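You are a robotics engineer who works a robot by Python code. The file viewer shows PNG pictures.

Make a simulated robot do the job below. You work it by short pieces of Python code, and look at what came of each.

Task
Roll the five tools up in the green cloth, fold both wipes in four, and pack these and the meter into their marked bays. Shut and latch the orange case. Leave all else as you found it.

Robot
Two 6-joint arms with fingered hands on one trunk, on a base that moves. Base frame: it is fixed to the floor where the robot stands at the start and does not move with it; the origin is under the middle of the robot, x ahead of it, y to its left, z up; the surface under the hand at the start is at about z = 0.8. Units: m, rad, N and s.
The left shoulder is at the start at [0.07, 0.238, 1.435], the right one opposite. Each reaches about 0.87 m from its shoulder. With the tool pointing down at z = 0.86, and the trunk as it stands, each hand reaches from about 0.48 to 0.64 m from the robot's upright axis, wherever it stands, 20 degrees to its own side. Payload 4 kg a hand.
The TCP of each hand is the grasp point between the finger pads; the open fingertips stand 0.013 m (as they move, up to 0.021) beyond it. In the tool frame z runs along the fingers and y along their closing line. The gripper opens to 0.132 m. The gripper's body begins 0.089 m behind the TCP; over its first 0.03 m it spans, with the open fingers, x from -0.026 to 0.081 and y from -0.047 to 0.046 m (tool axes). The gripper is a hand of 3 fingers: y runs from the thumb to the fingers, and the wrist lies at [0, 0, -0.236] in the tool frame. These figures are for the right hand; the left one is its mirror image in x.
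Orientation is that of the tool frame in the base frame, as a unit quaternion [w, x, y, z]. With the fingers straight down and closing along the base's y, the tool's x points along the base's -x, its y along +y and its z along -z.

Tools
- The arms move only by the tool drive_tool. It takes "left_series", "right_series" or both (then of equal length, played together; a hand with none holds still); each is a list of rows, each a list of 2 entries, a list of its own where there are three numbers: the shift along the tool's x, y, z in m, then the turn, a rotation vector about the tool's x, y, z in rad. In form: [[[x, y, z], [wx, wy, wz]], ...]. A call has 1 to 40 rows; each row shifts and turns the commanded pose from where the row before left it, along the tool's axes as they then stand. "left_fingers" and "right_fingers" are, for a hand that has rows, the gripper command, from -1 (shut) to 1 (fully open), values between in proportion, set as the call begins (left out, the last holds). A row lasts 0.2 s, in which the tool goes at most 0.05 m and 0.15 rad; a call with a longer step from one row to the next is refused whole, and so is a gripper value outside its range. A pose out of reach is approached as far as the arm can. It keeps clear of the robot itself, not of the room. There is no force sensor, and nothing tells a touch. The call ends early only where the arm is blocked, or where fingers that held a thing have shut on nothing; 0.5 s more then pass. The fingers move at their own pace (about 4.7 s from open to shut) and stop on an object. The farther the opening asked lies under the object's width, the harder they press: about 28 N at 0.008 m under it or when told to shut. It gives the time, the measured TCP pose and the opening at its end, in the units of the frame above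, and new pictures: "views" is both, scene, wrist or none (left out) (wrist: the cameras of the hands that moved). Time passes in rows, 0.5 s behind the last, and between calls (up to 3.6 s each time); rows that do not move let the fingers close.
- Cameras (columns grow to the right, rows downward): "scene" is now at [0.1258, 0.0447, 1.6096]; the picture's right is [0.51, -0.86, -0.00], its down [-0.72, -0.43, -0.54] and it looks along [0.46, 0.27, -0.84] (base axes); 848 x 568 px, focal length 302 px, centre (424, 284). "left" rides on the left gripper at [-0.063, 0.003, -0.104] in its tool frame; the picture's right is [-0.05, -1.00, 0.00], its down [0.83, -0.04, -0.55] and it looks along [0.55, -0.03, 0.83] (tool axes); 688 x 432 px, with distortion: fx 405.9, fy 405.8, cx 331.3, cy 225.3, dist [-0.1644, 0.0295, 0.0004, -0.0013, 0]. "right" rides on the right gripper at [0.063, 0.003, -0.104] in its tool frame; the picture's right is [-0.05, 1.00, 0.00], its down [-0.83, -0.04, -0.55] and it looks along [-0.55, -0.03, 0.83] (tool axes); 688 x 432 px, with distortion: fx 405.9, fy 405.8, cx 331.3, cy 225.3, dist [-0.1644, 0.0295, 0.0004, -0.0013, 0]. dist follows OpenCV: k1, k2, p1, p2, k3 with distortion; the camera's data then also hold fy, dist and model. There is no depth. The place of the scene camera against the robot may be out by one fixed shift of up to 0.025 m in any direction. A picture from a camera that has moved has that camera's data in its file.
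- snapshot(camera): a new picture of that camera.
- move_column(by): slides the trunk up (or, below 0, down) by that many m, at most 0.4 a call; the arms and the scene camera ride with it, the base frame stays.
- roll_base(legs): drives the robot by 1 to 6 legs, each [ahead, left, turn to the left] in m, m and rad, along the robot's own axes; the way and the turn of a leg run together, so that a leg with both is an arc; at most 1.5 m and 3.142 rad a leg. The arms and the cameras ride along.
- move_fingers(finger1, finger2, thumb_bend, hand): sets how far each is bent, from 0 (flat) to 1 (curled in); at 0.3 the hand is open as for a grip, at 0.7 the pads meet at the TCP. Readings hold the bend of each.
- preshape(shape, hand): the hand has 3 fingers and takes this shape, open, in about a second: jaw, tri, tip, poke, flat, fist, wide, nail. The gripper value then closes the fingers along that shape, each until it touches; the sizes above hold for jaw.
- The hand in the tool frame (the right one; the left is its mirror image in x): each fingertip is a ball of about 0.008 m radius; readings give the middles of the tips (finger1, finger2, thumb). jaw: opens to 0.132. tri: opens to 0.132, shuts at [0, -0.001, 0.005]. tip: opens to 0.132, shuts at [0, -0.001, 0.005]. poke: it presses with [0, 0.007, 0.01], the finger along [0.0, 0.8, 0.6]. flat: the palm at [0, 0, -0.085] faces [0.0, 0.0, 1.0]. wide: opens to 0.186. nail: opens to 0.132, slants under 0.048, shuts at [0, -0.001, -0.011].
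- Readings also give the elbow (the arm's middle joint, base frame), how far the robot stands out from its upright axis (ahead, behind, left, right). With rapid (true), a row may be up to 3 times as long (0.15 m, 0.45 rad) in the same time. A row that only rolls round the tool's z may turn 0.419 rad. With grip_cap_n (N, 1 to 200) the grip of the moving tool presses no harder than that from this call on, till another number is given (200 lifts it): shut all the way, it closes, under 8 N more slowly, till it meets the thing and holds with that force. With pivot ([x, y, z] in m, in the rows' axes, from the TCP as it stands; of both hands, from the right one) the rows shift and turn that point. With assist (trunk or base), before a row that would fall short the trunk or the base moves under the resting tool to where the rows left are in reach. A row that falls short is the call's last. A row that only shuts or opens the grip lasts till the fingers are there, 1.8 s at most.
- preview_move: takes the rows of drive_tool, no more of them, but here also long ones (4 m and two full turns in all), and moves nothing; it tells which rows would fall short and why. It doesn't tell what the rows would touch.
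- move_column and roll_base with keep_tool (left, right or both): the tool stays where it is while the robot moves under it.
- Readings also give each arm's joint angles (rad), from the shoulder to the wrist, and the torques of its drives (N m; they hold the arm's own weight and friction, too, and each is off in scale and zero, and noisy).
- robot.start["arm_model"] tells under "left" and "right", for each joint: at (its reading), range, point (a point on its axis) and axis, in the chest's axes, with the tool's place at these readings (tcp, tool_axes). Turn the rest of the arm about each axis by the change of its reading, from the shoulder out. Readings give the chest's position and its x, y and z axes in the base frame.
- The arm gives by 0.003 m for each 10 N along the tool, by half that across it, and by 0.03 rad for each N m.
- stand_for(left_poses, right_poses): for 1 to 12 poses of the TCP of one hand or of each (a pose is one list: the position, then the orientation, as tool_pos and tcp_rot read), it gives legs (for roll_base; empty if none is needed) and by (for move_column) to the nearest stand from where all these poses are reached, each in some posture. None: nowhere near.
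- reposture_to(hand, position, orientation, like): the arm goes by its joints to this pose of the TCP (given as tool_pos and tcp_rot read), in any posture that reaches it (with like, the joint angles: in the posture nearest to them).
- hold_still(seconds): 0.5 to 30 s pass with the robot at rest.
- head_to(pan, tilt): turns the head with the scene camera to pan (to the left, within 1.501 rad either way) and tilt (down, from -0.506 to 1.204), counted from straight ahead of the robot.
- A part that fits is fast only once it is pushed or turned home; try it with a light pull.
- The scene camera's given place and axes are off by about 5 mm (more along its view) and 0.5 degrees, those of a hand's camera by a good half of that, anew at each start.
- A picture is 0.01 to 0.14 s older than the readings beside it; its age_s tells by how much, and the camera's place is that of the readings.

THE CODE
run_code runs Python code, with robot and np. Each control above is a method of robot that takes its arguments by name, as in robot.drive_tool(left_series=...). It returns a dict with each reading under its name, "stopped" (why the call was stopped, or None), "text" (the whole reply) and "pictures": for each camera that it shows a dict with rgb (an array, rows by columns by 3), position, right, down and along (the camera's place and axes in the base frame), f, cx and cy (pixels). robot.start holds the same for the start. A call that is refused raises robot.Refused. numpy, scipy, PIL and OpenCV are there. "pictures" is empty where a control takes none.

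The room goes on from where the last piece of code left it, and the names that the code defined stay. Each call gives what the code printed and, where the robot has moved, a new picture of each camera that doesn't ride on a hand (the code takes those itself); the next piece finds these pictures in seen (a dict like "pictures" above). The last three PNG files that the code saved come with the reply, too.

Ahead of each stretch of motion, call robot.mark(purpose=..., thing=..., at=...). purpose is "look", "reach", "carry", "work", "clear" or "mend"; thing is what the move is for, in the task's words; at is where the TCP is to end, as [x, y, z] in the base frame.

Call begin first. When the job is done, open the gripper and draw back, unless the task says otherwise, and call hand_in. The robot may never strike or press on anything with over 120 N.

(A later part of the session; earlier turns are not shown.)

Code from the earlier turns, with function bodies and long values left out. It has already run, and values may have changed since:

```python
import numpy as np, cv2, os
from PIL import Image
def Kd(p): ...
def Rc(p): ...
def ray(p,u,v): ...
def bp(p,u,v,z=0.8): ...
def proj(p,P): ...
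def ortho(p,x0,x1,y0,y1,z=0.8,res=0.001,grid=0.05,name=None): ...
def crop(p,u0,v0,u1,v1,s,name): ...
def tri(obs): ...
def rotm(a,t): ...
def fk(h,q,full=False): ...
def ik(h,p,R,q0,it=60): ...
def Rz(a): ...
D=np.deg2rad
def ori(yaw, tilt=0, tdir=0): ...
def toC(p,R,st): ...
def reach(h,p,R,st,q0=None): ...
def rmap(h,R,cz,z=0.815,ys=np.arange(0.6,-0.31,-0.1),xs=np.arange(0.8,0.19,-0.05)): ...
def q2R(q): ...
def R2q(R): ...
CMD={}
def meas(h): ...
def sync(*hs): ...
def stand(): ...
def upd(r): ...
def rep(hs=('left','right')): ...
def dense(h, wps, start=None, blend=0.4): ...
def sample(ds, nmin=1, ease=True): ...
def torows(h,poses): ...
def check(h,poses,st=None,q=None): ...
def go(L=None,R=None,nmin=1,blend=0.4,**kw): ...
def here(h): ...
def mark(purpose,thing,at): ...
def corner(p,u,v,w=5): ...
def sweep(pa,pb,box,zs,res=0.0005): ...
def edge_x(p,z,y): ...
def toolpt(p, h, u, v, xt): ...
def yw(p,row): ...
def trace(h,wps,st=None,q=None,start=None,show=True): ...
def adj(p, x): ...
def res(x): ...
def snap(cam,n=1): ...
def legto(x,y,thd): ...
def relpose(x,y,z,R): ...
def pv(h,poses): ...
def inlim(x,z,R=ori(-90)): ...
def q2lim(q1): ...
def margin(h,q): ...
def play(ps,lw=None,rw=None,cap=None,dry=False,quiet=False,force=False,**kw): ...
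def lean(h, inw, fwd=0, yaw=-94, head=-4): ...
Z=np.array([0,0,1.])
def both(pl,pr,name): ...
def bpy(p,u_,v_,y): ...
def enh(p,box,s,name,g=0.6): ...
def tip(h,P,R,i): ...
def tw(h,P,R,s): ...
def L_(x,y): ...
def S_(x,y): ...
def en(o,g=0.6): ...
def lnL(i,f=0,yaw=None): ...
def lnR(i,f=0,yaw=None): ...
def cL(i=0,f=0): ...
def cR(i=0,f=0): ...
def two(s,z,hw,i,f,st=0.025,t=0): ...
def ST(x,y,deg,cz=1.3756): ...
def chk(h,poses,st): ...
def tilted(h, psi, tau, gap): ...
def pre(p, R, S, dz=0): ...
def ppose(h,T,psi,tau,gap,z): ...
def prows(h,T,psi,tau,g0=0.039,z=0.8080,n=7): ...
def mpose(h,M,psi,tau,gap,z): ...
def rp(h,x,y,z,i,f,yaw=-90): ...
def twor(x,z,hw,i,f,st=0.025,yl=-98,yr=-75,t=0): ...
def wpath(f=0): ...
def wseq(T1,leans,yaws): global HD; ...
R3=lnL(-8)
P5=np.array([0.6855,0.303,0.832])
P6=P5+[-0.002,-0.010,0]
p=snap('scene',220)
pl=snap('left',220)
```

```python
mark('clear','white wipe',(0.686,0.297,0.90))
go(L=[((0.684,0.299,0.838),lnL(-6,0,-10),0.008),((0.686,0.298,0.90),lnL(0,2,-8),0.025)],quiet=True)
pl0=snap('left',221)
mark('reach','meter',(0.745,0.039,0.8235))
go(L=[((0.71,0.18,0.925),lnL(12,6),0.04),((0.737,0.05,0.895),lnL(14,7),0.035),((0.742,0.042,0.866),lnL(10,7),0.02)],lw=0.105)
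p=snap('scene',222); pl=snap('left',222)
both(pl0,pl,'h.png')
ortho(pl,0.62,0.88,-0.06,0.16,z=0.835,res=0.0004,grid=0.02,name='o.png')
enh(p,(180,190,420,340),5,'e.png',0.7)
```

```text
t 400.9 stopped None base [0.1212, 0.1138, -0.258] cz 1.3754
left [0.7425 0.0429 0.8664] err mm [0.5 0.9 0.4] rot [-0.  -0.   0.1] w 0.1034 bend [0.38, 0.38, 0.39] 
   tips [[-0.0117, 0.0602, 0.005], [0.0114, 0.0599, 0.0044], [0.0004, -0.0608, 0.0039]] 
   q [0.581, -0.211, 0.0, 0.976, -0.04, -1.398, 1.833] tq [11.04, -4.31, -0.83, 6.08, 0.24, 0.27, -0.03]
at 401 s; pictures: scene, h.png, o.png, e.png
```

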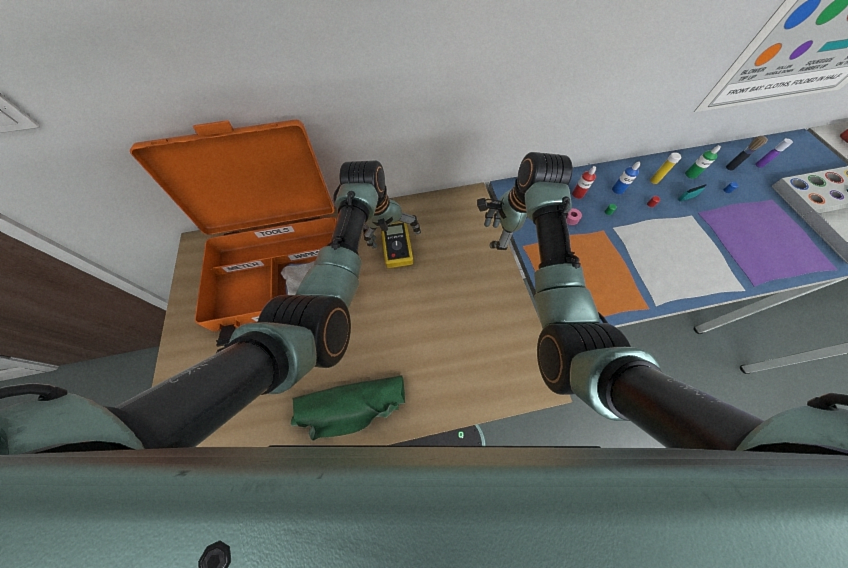

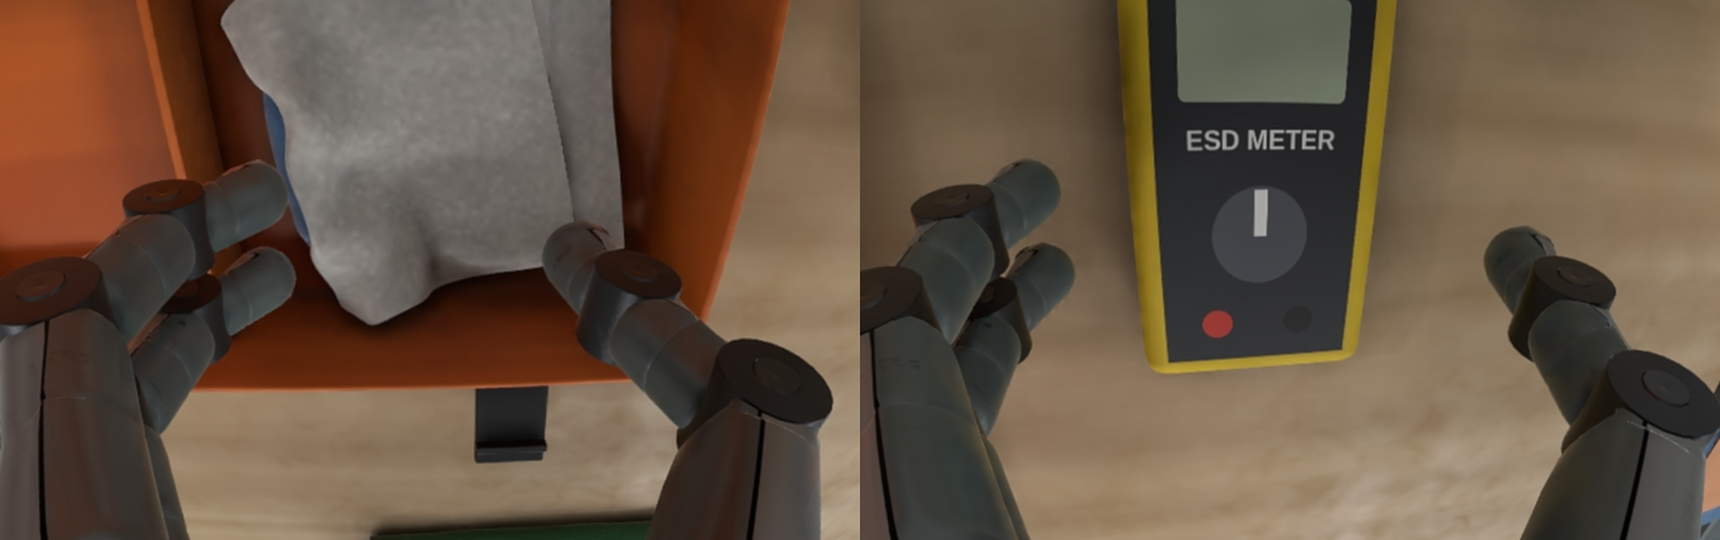

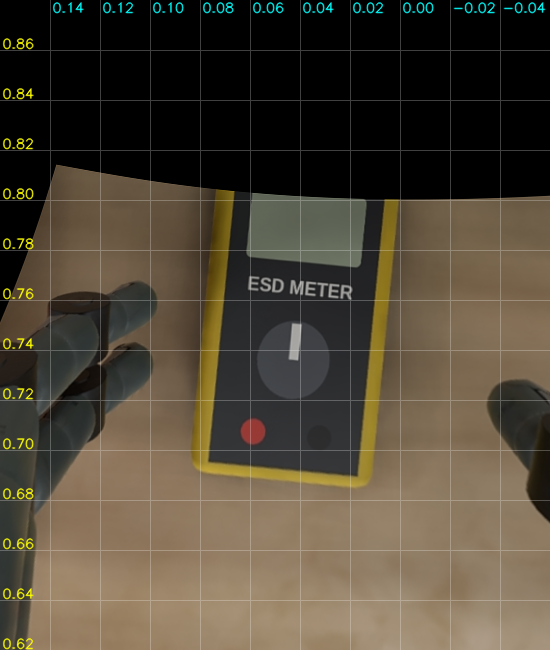

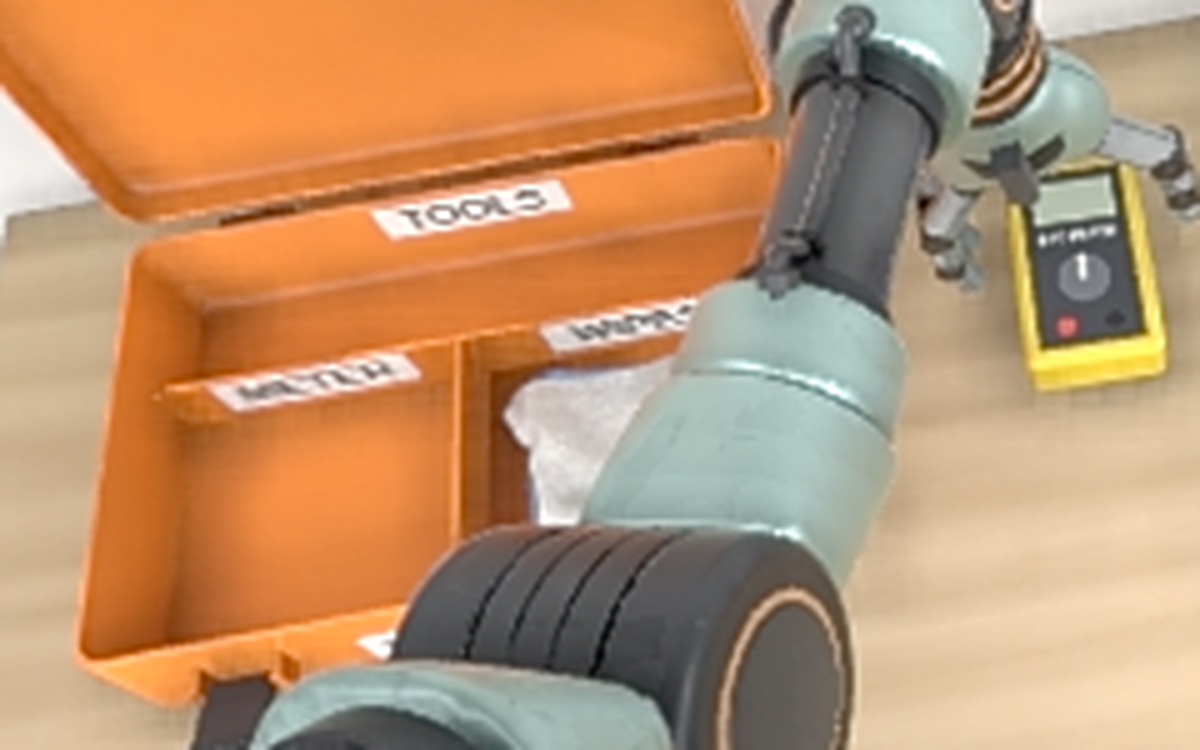

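```python
Gm=np.array([0.749,0.042,0.823]); Rm=lnL(5,7)
go(L=[(Gm,Rm,0.018)],quiet=True)
play({'left':[(Gm,Rm)]*7},lw=0.0,cap=24)
pl=snap('left',223)
Image.fromarray(pl['rgb']).resize((1376,864),Image.LANCZOS).save('h.png')
ortho(pl,0.62,0.88,-0.06,0.16,z=0.833,res=0.0004,grid=0.02,name='o.png')
```

```text
t 405.3 stopped None base [0.1212, 0.1138, -0.258] cz 1.3754
left [0.7494 0.0423 0.8236] err mm [0.4 0.3 0.6] rot [ 0.2 -0.  -0.2] w 0.0694 bend [0.5, 0.5, 0.48] 
   tips [[-0.0115, 0.0421, 0.0052], [0.0113, 0.0416, 0.0045], [-0.0008, -0.0463, 0.0036]] 
   q [0.696, -0.222, 0.0, 0.646, -0.131, -1.213, 1.895] tq [11.42, -4.12, -0.9, 6.41, 0.07, 0.29, 0.01]
at 405 s; pictures: scene, h.png, o.png
```

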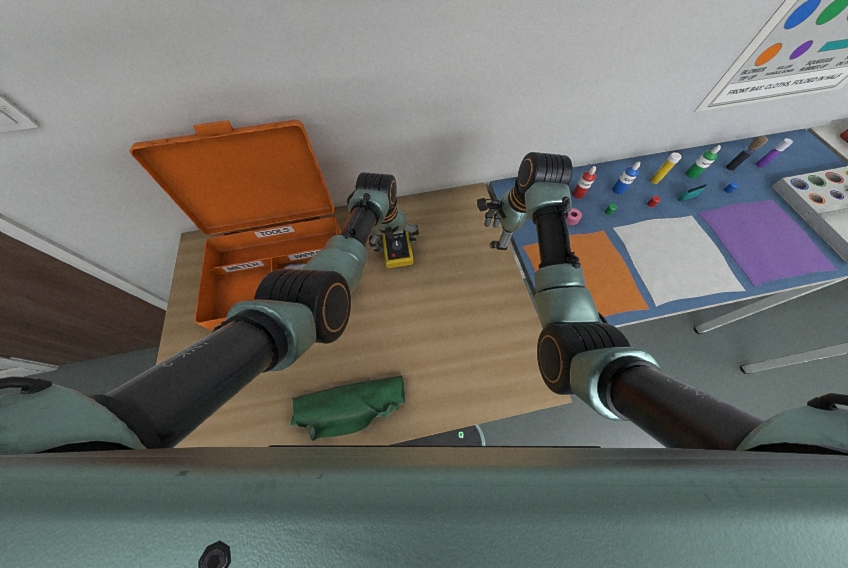

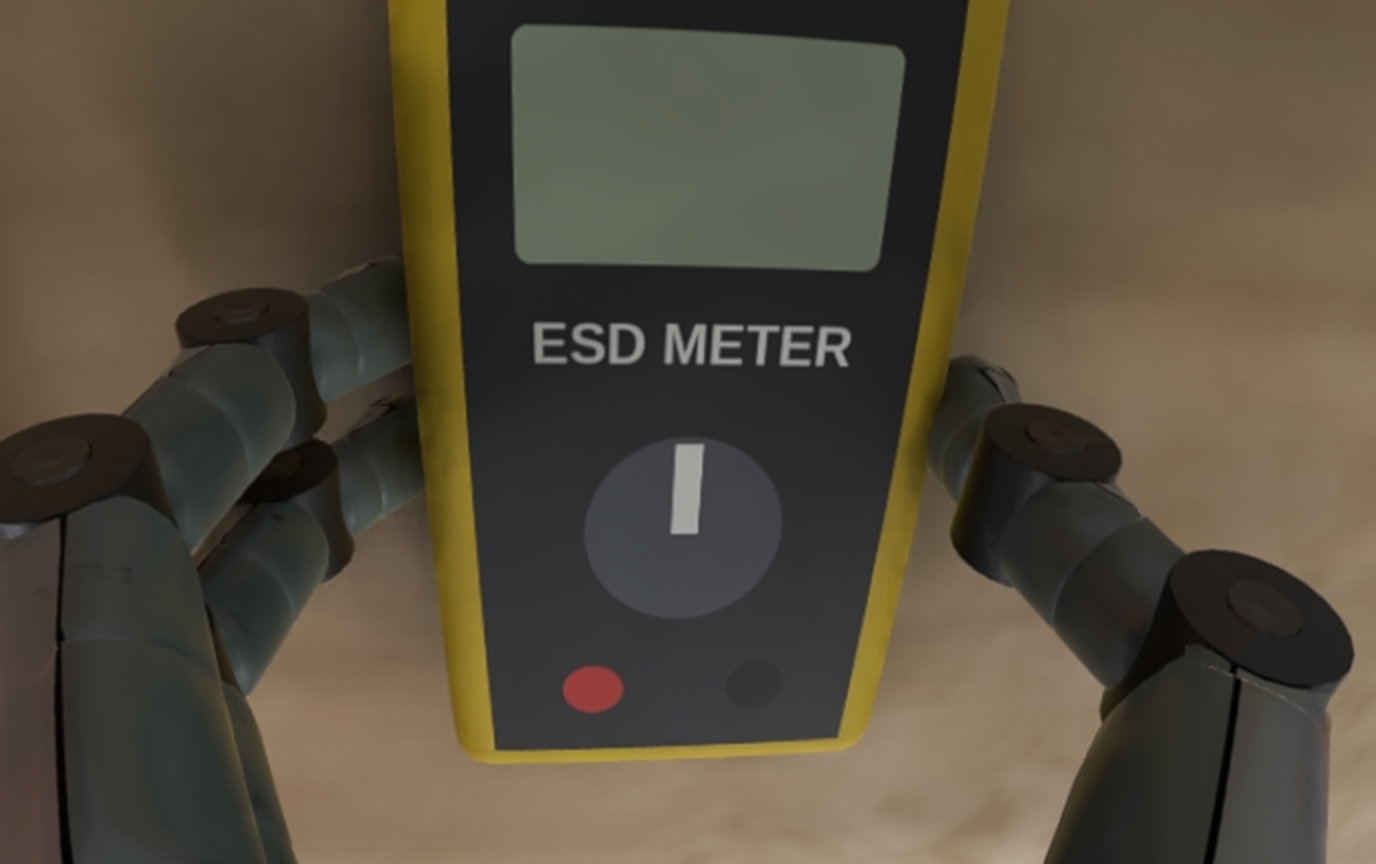

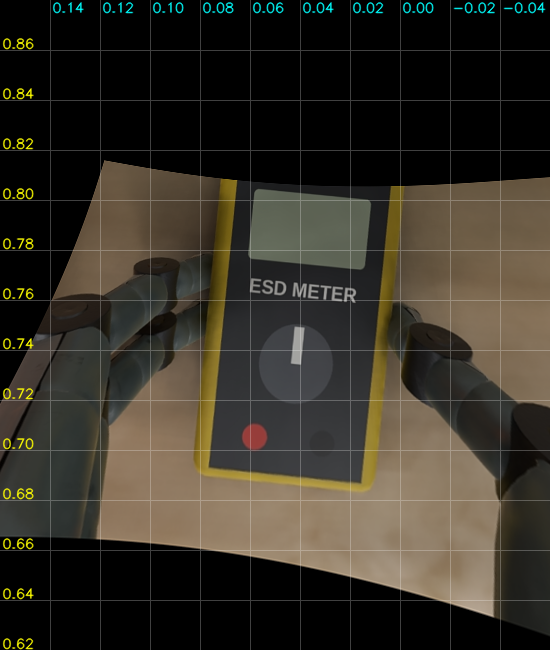

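```python
mark('carry','meter',(0.698,0.452,0.829))
go(L=[((0.745,0.046,0.86),lnL(10,7),0.018),((0.738,0.075,0.915),lnL(13,7),0.03),((0.71,0.27,0.92),lnL(7,7,-4),0.04),((0.698,0.452,0.902),lnL(5,7,-3),0.035)])
p=snap('scene',224); pl=snap('left',224)
Image.fromarray(pl['rgb']).resize((1376,864),Image.LANCZOS).save('h.png')
a=ortho(pl,0.56,0.82,0.32,0.60,z=0.868,res=0.0004,grid=0.02)
b=ortho(pl,0.56,0.82,0.32,0.60,z=0.846,res=0.0004,grid=0.02)
Image.fromarray(np.hstack([a,b])).save('o.png')
enh(p,(170,190,420,350),5,'e.png',0.7)
```

```text
t 409.7 stopped None base [0.1212, 0.1138, -0.258] cz 1.3753
left [0.6984 0.4525 0.9016] err mm [ 0.4  0.5 -0.4] rot [-0.   0.1 -0.3] w 0.0694 bend [0.5, 0.5, 0.48] 
   tips [[-0.0115, 0.0421, 0.0052], [0.0113, 0.0416, 0.0045], [-0.0008, -0.0463, 0.0036]] 
   q [0.086, 0.754, 0.0, 1.511, 0.824, -1.482, 1.728] tq [6.92, 15.04, -0.91, 5.69, 0.1, 0.25, 0.02]
at 410 s; pictures: scene, h.png, o.png, e.png
```

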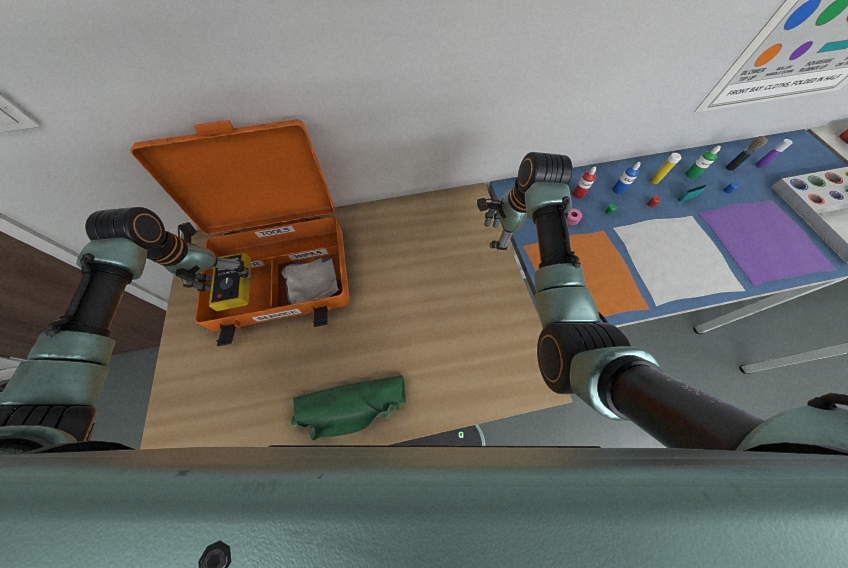

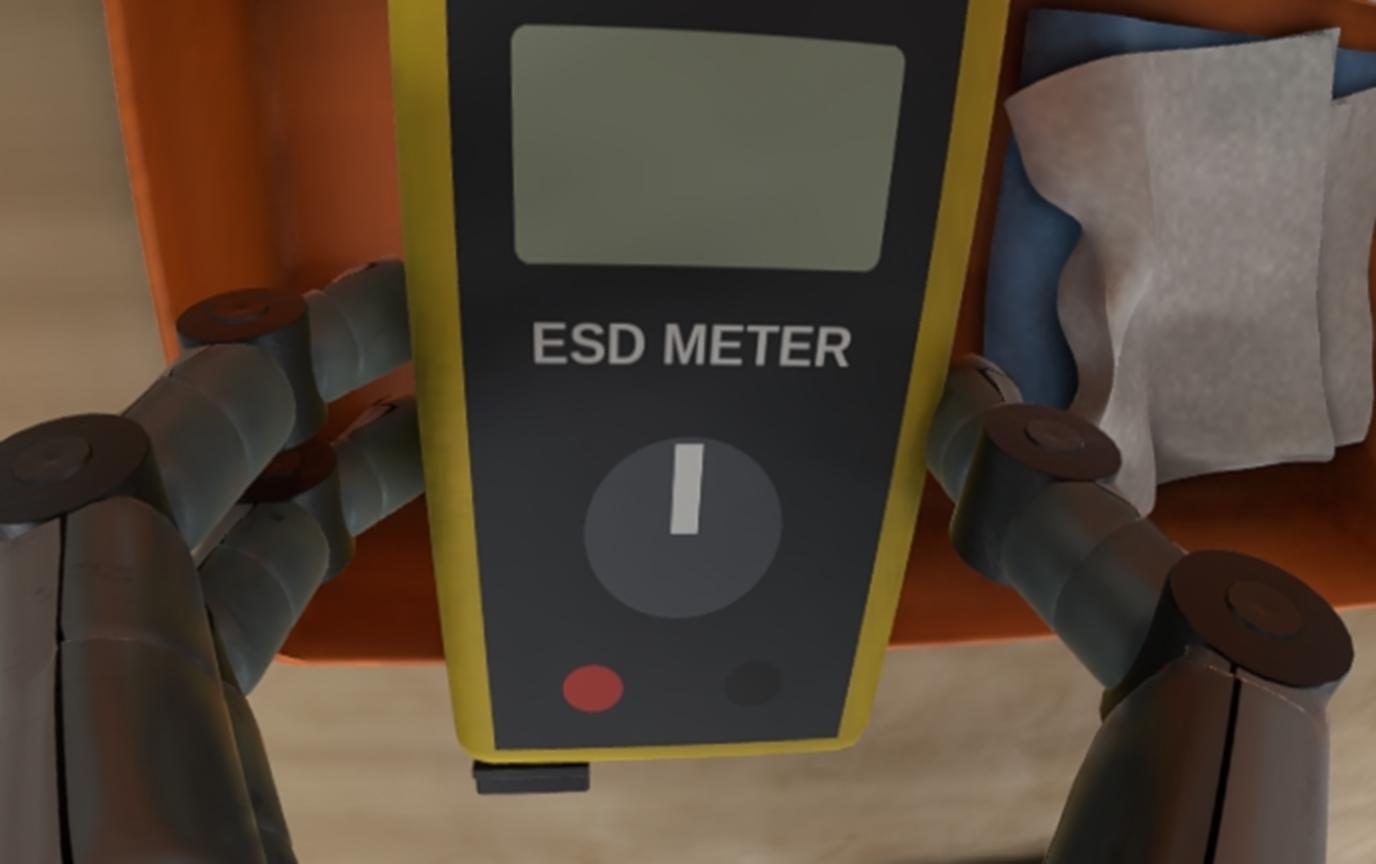

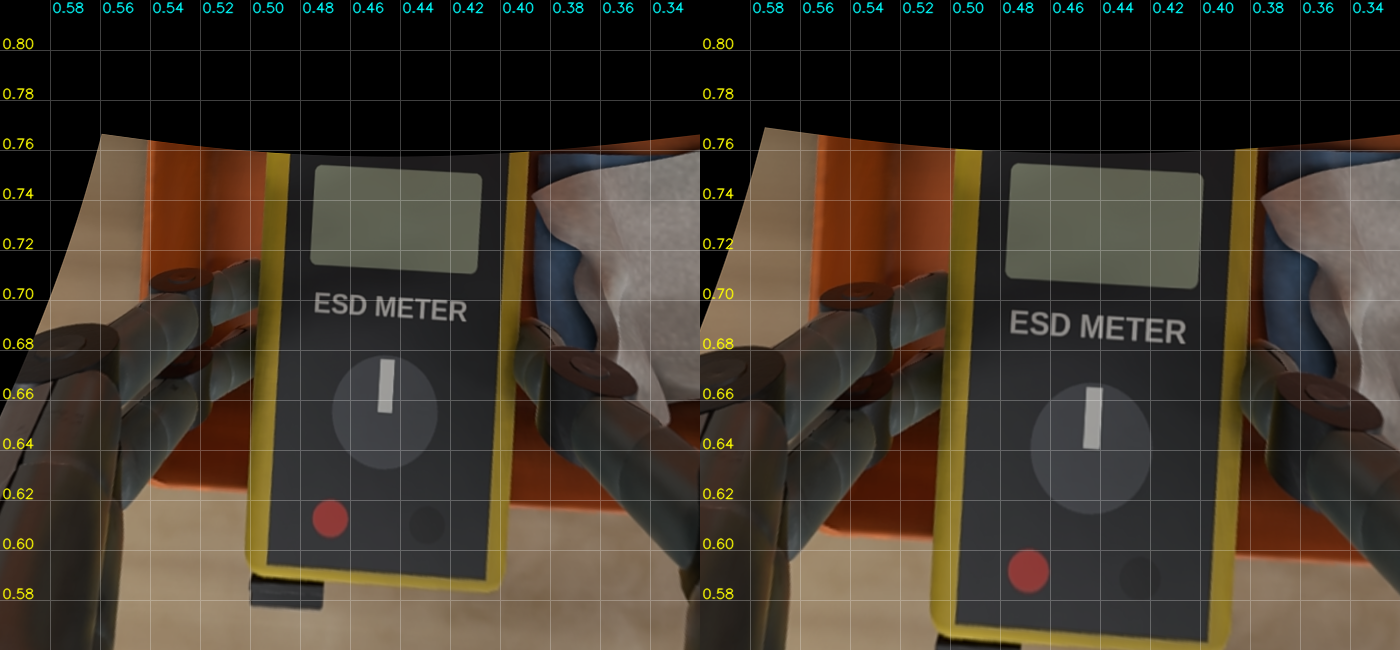

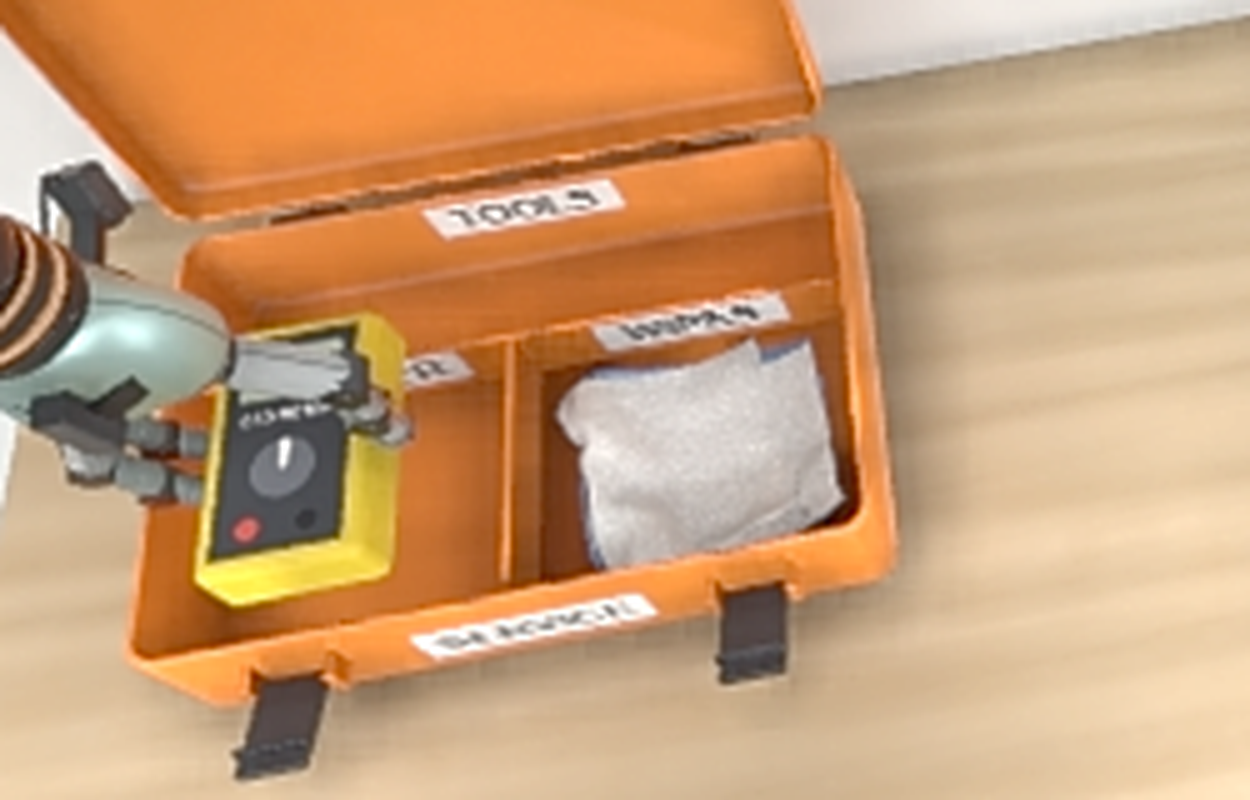

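```python
Pm=np.array([0.698,0.453,0.8275]); Rp=lnL(5,7,-3)
go(L=[(Pm+Z*0.012,Rp,0.018),(Pm,Rp,0.006)],blend=0)
pl=snap('left',225)
Image.fromarray(pl['rgb']).resize((1376,864),Image.LANCZOS).save('h.png')
```

```text
t 411.4 stopped None base [0.1212, 0.1138, -0.258] cz 1.3755
left [0.6981 0.453  0.8289] err mm [0.1 0.  1.4] rot [-0.  -0.  -0.3] w 0.0694 bend [0.5, 0.5, 0.48] 
   tips [[-0.0115, 0.0421, 0.0052], [0.0121, 0.0409, 0.0049], [-0.0008, -0.0463, 0.0036]] 
   q [0.117, 0.623, 0.0, 1.3, 0.71, -1.344, 1.597] tq [6.34, 13.37, -0.76, 4.62, -0.01, 0.2, 0.02]
at 411 s; pictures: scene, h.png
```

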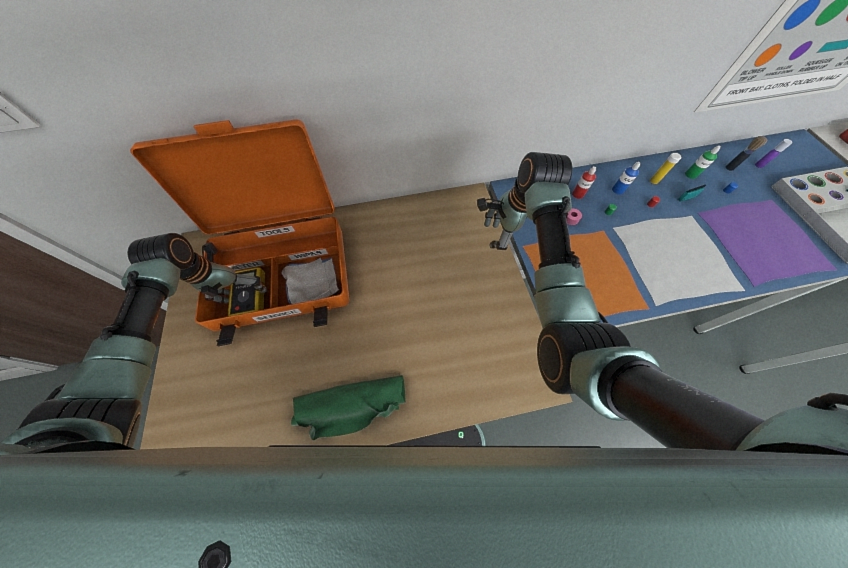

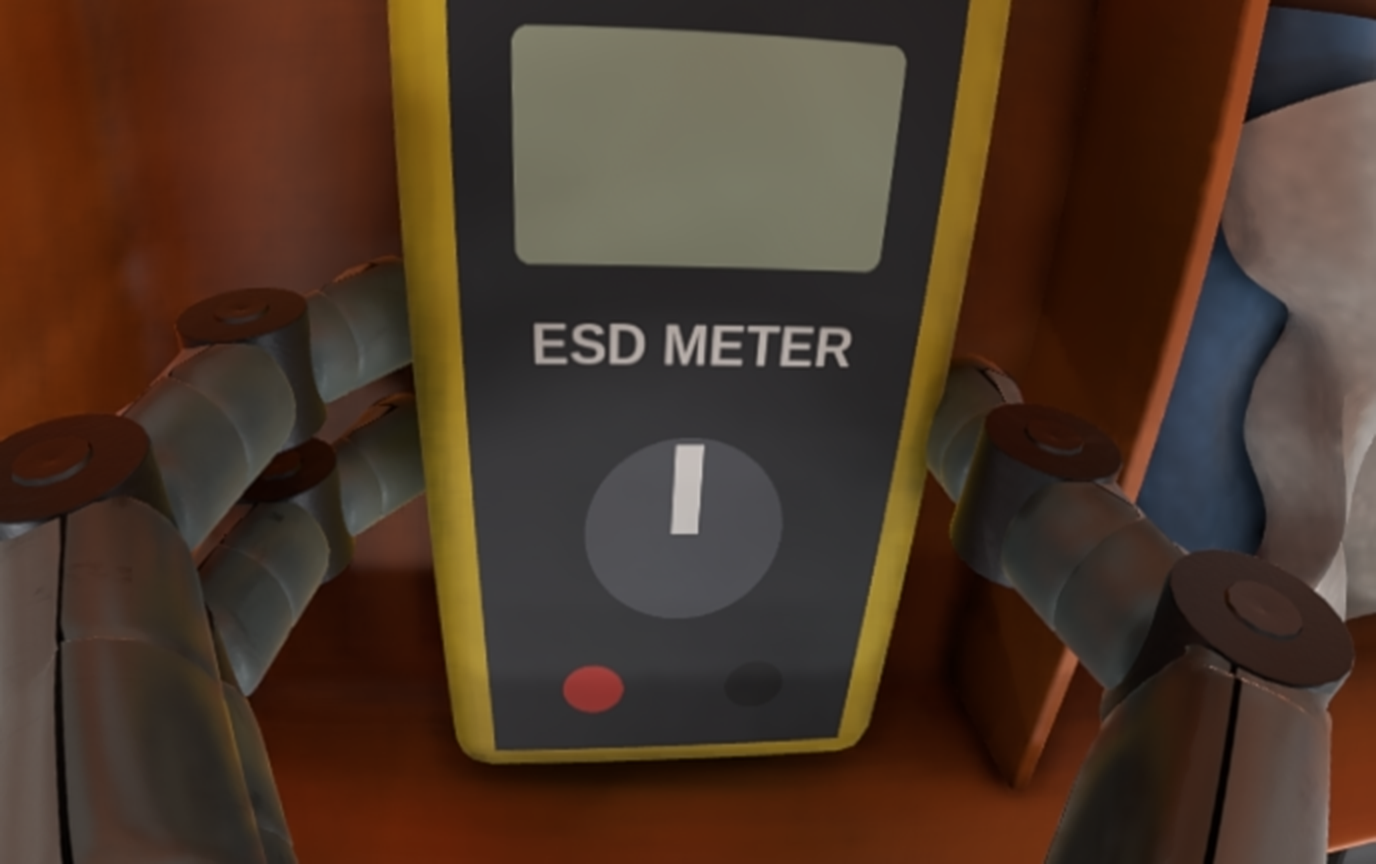

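```python
p=snap('scene',226)
ortho(p,0.27,0.45,0.07,0.40,z=0.815,res=0.0003,grid=0.02,name='o.png')
def twop(c,hw,i,f,hd):
    vv=np.array([-np.sin(D(hd)),np.cos(D(hd)),0]); c=np.array(c,float)
    return (c+vv*hw,lean('left',i,f,hd-90,hd)),(c-vv*hw,lean('right',i,f,hd-90,hd))
def chk2(ws,S,cz=1.3756):
    a,qa=chk('left',[w[0] for w in ws],ST(*S,cz)); b,qb=chk('right',[w[1] for w in ws],ST(*S,cz))
    return a,b
for bx in (-0.10,-0.14,-0.18):
  for i in (12,18,24):
    ws=[twop((0.365,0.24,0.86),0.108,i,0,-3),twop((0.365,0.24,0.816),0.108,i,0,-3),twop((0.38,0.24,0.93),0.108,i,0,-3),twop((0.40,0.24,0.945),0.108,i,8,-3)]
    print('pick',bx,i,chk2(ws,(bx,0.265,-3)))
for S in [(0.15,0.32,0),(0.19,0.32,0),(0.22,0.31,2),(0.19,0.30,4)]:
  for i,f in ((15,12),(15,20),(22,12),(22,20)):
    ws=[twop((0.81,0.335,0.945),0.108,i,f,-3),twop((0.825,0.335,0.855),0.108,i,f,-3)]
    print('place',S,i,f,chk2(ws,S))
```

```text
pick -0.1 12 ([(0.0, -0.06), (0.0, -0.04), (0.0, -0.09), (0.0, -0.11)], [(0.0, -0.05), (0.0, -0.03), (0.0, -0.08), (0.0, -0.1)])
pick -0.1 18 ([(0.0, 0.01), (0.0, 0.02), (0.0, -0.01), (0.0, -0.02)], [(0.0, 0.02), (0.0, 0.04), (0.0, -0.0), (0.0, -0.02)])
pick -0.1 24 ([(0.0, 0.07), (0.0, 0.08), (0.0, 0.06), (0.0, 0.06)], [(0.0, 0.09), (0.0, 0.1), (0.0, 0.07), (0.0, 0.06)])
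pick -0.14 12 ([(0.0, -0.03), (0.0, -0.01), (0.0, -0.04), (0.0, -0.06)], [(0.0, -0.03), (0.0, -0.01), (0.0, -0.05), (0.0, -0.07)])
pick -0.14 18 ([(0.0, 0.03), (0.0, 0.05), (0.0, 0.02), (0.0, 0.01)], [(0.0, 0.03), (0.0, 0.05), (0.0, 0.02), (0.0, 0.0)])
pick -0.14 24 ([(0.0, 0.09), (0.0, 0.1), (0.0, 0.09), (0.0, 0.08)], [(0.0, 0.09), (0.0, 0.1), (0.0, 0.08), (0.0, 0.07)])
pick -0.18 12 ([(0.0, 0.03), (0.0, 0.05), (0.0, 0.04), (0.0, 0.02)], [(0.0, 0.02), (0.0, 0.04), (0.0, 0.03), (0.0, 0.0)])
pick -0.18 18 ([(0.0, 0.08), (0.0, 0.1), (0.0, 0.1), (0.0, 0.08)], [(0.0, 0.07), (0.0, 0.09), (0.0, 0.08), (0.0, 0.06)])
pick -0.18 24 ([(0.0, 0.13), (0.0, 0.14), (0.0, 0.15), (0.0, 0.14)], [(0.0, 0.12), (0.0, 0.14), (0.0, 0.14), (0.0, 0.12)])
place (0.15, 0.32, 0) 15 12 ([(0.0, 0.18), (0.001, 0.15)], [(0.0, 0.1), (0.0, 0.15)])
place (0.15, 0.32, 0) 15 20 ([(0.0, 0.15), (0.0, 0.19)], [(0.0, 0.05), (0.0, 0.11)])
place (0.15, 0.32, 0) 22 12 ([(0.0, 0.23), (0.007, 0.26)], [(0.0, 0.16), (0.0, 0.2)])
place (0.15, 0.32, 0) 22 20 ([(0.0, 0.21), (0.0, 0.24)], [(0.0, 0.11), (0.0, 0.16)])
place (0.19, 0.32, 0) 15 12 ([(0.0, 0.13), (0.0, 0.17)], [(0.0, 0.03), (0.0, 0.09)])
place (0.19, 0.32, 0) 15 20 ([(0.0, 0.09), (0.0, 0.13)], [(0.0, -0.03), (0.0, 0.03)])
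place (0.19, 0.32, 0) 22 12 ([(0.0, 0.19), (0.0, 0.23)], [(0.0, 0.09), (0.0, 0.14)])
place (0.19, 0.32, 0) 22 20 ([(0.0, 0.16), (0.0, 0.19)], [(0.0, 0.04), (0.0, 0.09)])
place (0.22, 0.31, 2) 15 12 ([(0.0, 0.07), (0.0, 0.11)], [(0.0, -0.02), (0.0, 0.04)])
place (0.22, 0.31, 2) 15 20 ([(0.0, 0.02), (0.0, 0.07)], [(0.0, -0.06), (0.0, -0.01)])
place (0.22, 0.31, 2) 22 12 ([(0.0, 0.14), (0.0, 0.18)], [(0.0, 0.05), (0.0, 0.09)])
place (0.22, 0.31, 2) 22 20 ([(0.0, 0.1), (0.0, 0.13)], [(0.0, 0.02), (0.0, 0.06)])
place (0.19, 0.3, 4) 15 12 ([(0.0, 0.11), (0.0, 0.15)], [(0.0, 0.06), (0.0, 0.1)])
place (0.19, 0.3, 4) 15 20 ([(0.0, 0.07), (0.0, 0.12)], [(0.0, -0.01), (0.0, 0.04)])
place (0.19, 0.3, 4) 22 12 ([(0.0, 0.17), (0.0, 0.21)], [(0.0, 0.12), (0.0, 0.16)])
place (0.19, 0.3, 4) 22 20 ([(0.0, 0.13), (0.0, 0.18)], [(0.0, 0.06), (0.0, 0.1)])
at 411 s; pictures: o.png
```

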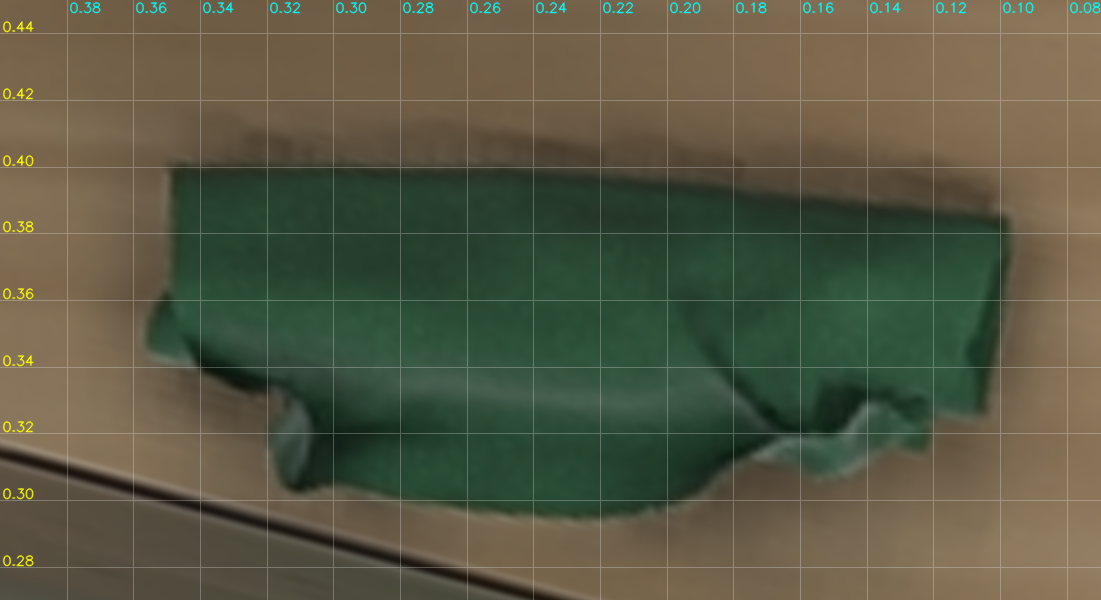

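```python
S6=(-0.17,0.262,-3)
wl,wr=twop((0.368,0.234,0.885),0.105,17,0,-3)
pL=pre(*wl,S6); pR=pre(*wr,S6); print(pL[0].round(3),pR[0].round(3))
mark('clear','meter',(0.697,0.452,0.915))
play({'left':[(Pm,Rp)]*3},lw=0.082,quiet=True)
go(L=[((0.697,0.452,0.915),Rp,0.022)],quiet=True)
pl0=snap('left',227)
Image.fromarray(pl0['rgb']).resize((1376,864),Image.LANCZOS).save('h.png')
go(L=[((0.66,0.25,0.925),lean('left',12,0,-60,-12),0.04),(pL[0]+Z*0.015,pL[1],0.04)],R=[((CMD['right'][0]+pR[0]+Z*0.015)/2,None,0.04),(pR[0]+Z*0.015,pR[1],0.04)],dry=True)
```

```text
[0.669 0.078 0.885] [ 0.615 -0.125  0.885]
left 16 rows; margin, ik err, q (np.float64(0.037), np.float64(0.0), array([ 0.4 , -0.15,  0.  ,  1.35,  0.16, -1.74,  0.09]))
right 16 rows; margin, ik err, q (np.float64(0.019), np.float64(0.0001), array([ 0.4 , -0.15,  0.  ,  1.35,  0.16, -1.74,  0.09]))
every row is in reach
left fingertips at the last pose, as now bent (base frame): [[0.712, 0.054, 0.899], [0.718, 0.076, 0.892], [0.621, 0.091, 0.896]]
right fingertips at the last pose, as now bent (base frame): [[0.645, -0.12, 0.899], [0.639, -0.142, 0.892], [0.587, -0.117, 0.897]]
at 414 s; pictures: scene, h.png
```

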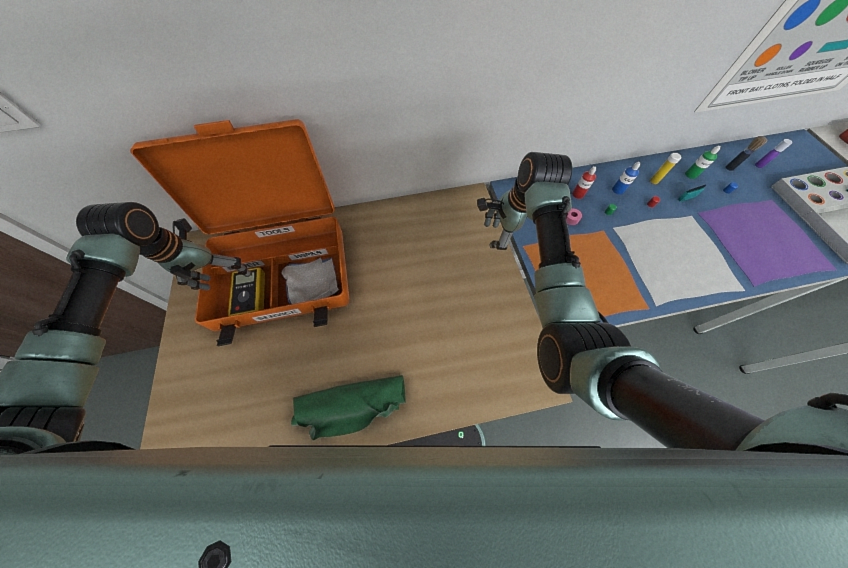

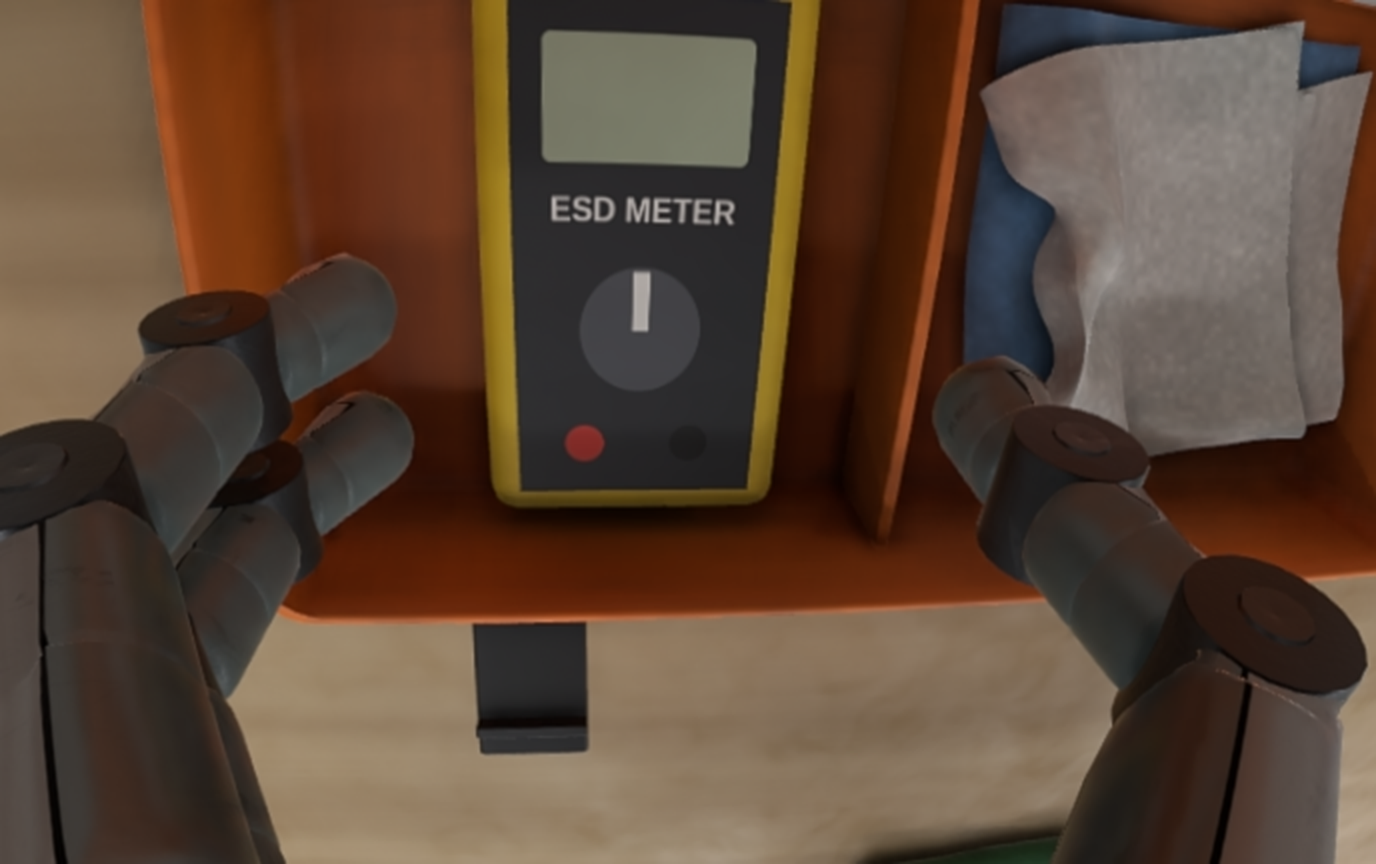

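```python
mark('reach','green cloth roll',(0.37,0.335,0.817))
go(L=[((0.665,0.25,0.925),lean('left',12,0,-60,-12),0.04),(pL[0]+Z*0.015,pL[1],0.04)],R=[(pR[0]+Z*0.015,pR[1],0.04)],lw=0.084,rw=0.084,quiet=True)
r=upd(robot.roll_base(legs=[legto(*S6)])); sync(); rep()
p=snap('scene',228); pl=snap('left',228); pr=snap('right',228)
a=ortho(pl,0.27,0.47,0.06,0.42,z=0.815,res=0.0004,grid=0.02)
b=ortho(pr,0.27,0.47,0.06,0.42,z=0.815,res=0.0004,grid=0.02)
Image.fromarray(np.hstack([a,b])).save('o.png')
both(pl,pr,'h.png')
```

```text
t 421.4 stopped None base [-0.1655, 0.2582, -0.047] cz 1.3754
left [0.3758 0.3406 0.9   ] err mm [0. 0. 0.] rot [0. 0. 0.] w 0.0835 bend [0.45, 0.45, 0.45] 
   tips [[-0.0118, 0.0498, 0.0042], [0.012, 0.0492, 0.0046], [-0.0004, -0.0512, 0.005]] 
   q [0.393, -0.15, 0.0, 1.375, 0.157, -1.745, 0.091] tq [9.31, -2.85, -0.77, 5.98, 0.37, 0.26, 0.0]
right [0.3662 0.1296 0.9003] err mm [0. 0. 0.] rot [0. 0. 0.] w 0.0819 bend [0.45, 0.45, 0.45] 
   tips [[0.0117, 0.05, 0.0037], [-0.0128, 0.0503, 0.0061], [-0.0001, -0.0508, 0.0028]] 
   q [0.4, -0.157, 0.0, 1.363, 0.15, -1.747, 0.082] tq [20.19, -1.29, 0.0, 4.96, 0.31, 0.07, -0.03]
at 421 s; pictures: scene, o.png, h.png
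```

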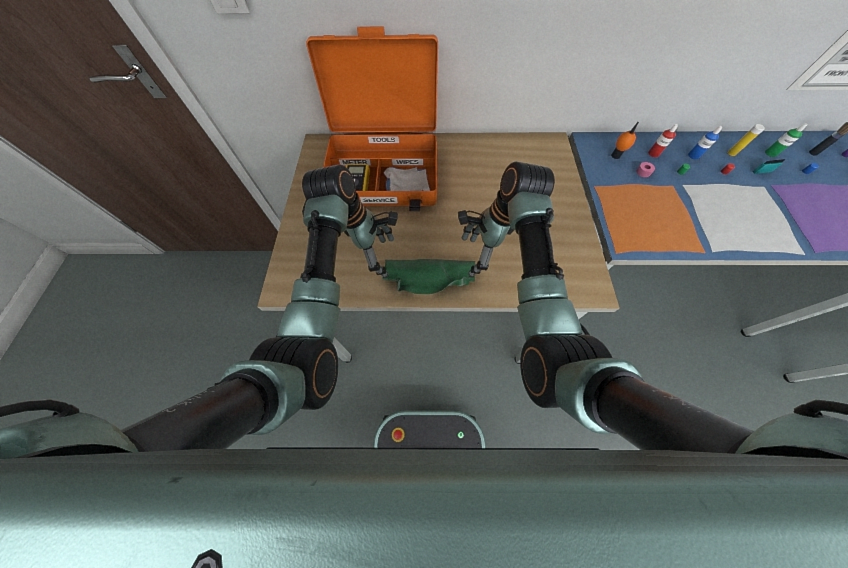

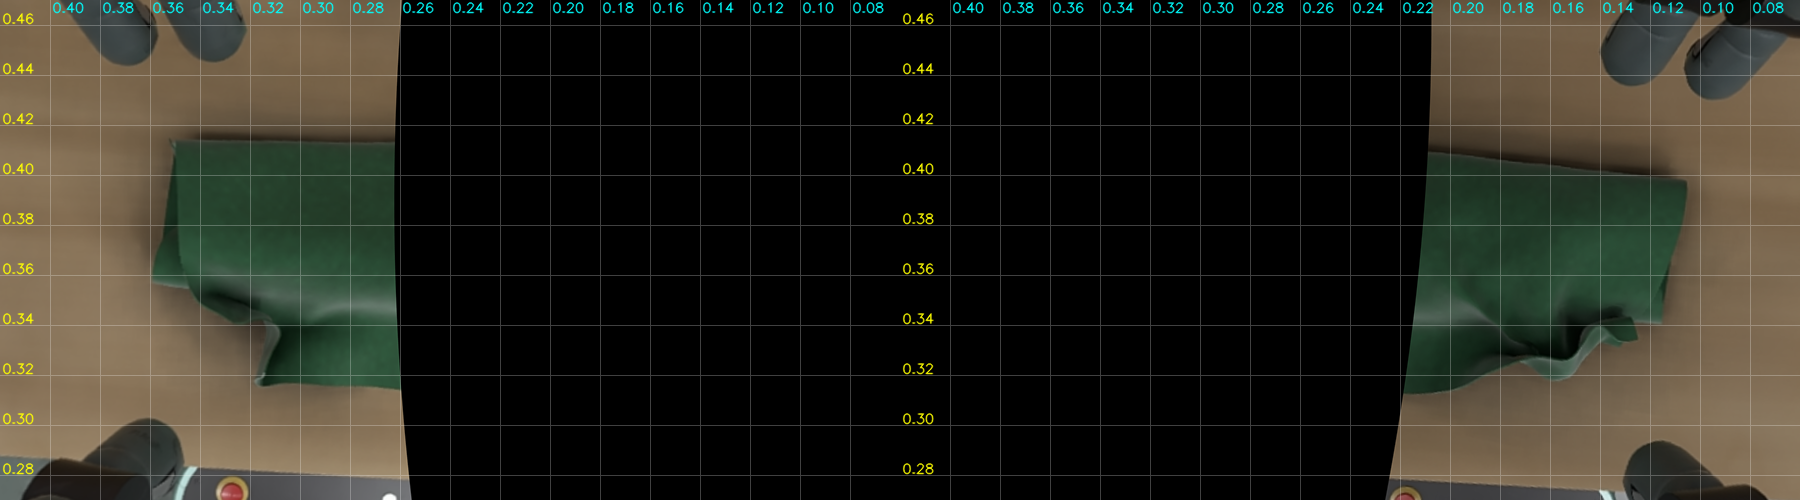

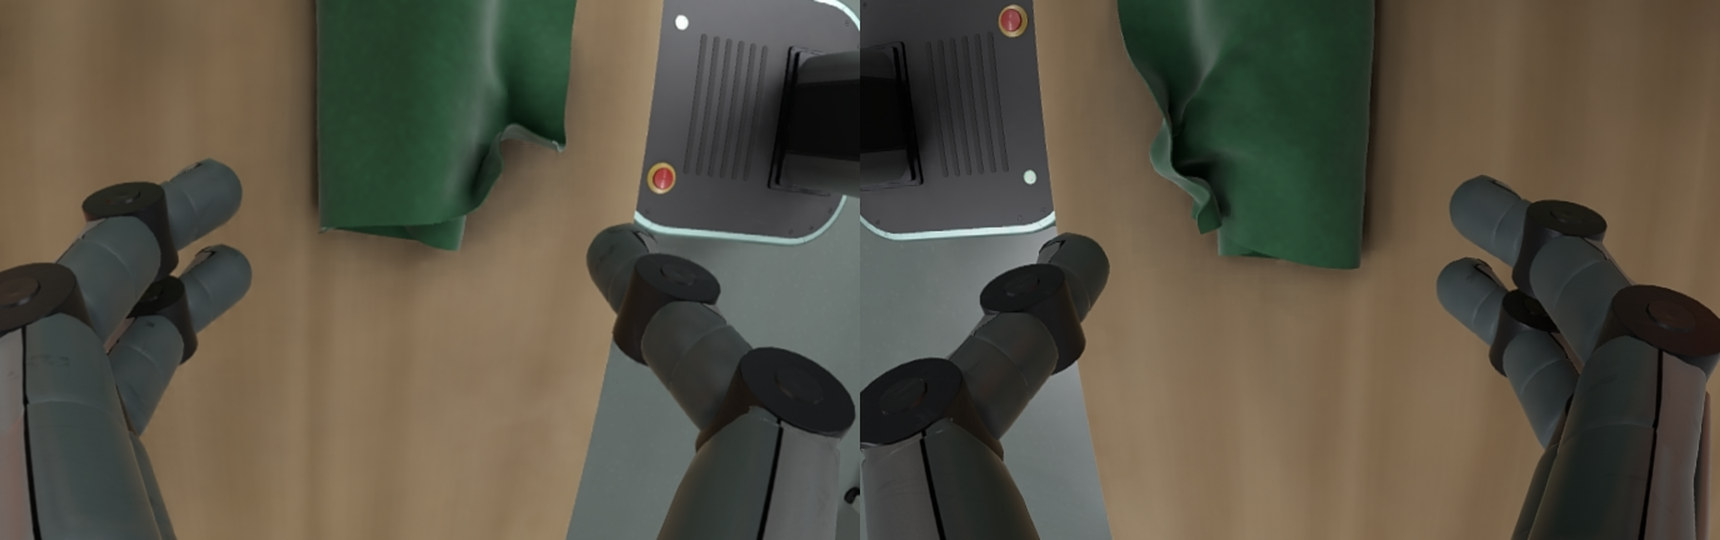

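```python
cR0=np.array([0.372,0.2305,0.8172]); hw=0.096
def T2(c,hw,i,f,hd,st):
    a,b=twop(c,hw,i,f,hd); return (a[0],a[1],st),(b[0],b[1],st)
def go2(ws,**kw): return go(L=[w[0] for w in ws],R=[w[1] for w in ws],**kw)
print(chk2([twop(cR0,hw,20,0,-3.6),twop(cR0+[0.01,0,0.12],hw,20,5,-3.6)],(-0.1655,0.2582,-2.7)))
go2([T2(cR0+Z*0.014,hw,20,0,-3.6,0.022),T2(cR0,hw,20,0,-3.6,0.008)],blend=0)
play({h:[CMD[h]]*14 for h in('left','right')},lw=0,rw=0,cap=24)
p=snap('scene',229); pl=snap('left',229); pr=snap('right',229)
both(pl,pr,'h.png')
enh(p,(350,220,510,320),8,'e.png',0.6)
```

```text
([(0.0, 0.07), (0.0, 0.02)], [(0.0, 0.07), (0.0, 0.02)])
t 423.1 stopped None base [-0.1655, 0.2582, -0.047] cz 1.3755
left [0.3788 0.3262 0.8186] err mm [ 0.8 -0.1  1.4] rot [-0.  -0.1  0.2] w 0.0832 bend [0.45, 0.45, 0.45] 
   tips [[-0.0118, 0.0498, 0.0042], [0.012, 0.0492, 0.0046], [-0.0004, -0.0512, 0.005]] 
   q [0.428, -0.126, 0.0, 1.054, 0.237, -1.47, 0.016] tq [7.98, -2.69, -0.8, 5.38, 0.04, 0.27, 0.03]
right [0.3661 0.1345 0.8181] err mm [ 0.1 -0.2  0.9] rot [ 0.1 -0.1  0.1] w 0.0819 bend [0.45, 0.45, 0.45] 
   tips [[0.0117, 0.05, 0.0037], [-0.0113, 0.0502, 0.004], [-0.0001, -0.0508, 0.0028]] 
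   q [0.403, -0.117, 0.0, 1.091, 0.243, -1.473, 0.038] tq [17.03, -1.02, -0.14, 4.97, 0.2, 0.09, 0.0]
t 430.8 stopped None base [-0.1655, 0.2582, -0.047] cz 1.3754
left [0.3785 0.3265 0.8176] err mm [0.5 0.2 0.4] rot [-0.1  0.3  0.3] w 0.015 bend [0.75, 0.7, 0.62] 
   tips [[-0.0114, -0.0037, 0.0037], [0.0116, 0.0101, 0.0012], [-0.0004, -0.0185, 0.002]] 
   q [0.429, -0.126, 0.0, 1.049, 0.239, -1.473, 0.017] tq [8.72, -3.74, -0.79, 5.6, 0.42, 0.04, 0.0]
right [0.3662 0.1343 0.8177] err mm [ 0.2 -0.4  0.5] rot [ 0.1  0.1 -0. ] w 0.0 bend [0.7, 0.72, 0.7] 
   tips [[0.0123, 0.0056, 0.0066], [-0.0113, 0.004, 0.0056], [0.0003, -0.0045, 0.0035]] 
   q [0.403, -0.117, 0.0, 1.091, 0.244, -1.475, 0.038] tq [17.78, -1.71, -0.04, 4.72, 0.33, -0.13, -0.03]
at 432 s; pictures: scene, h.png, e.png
```

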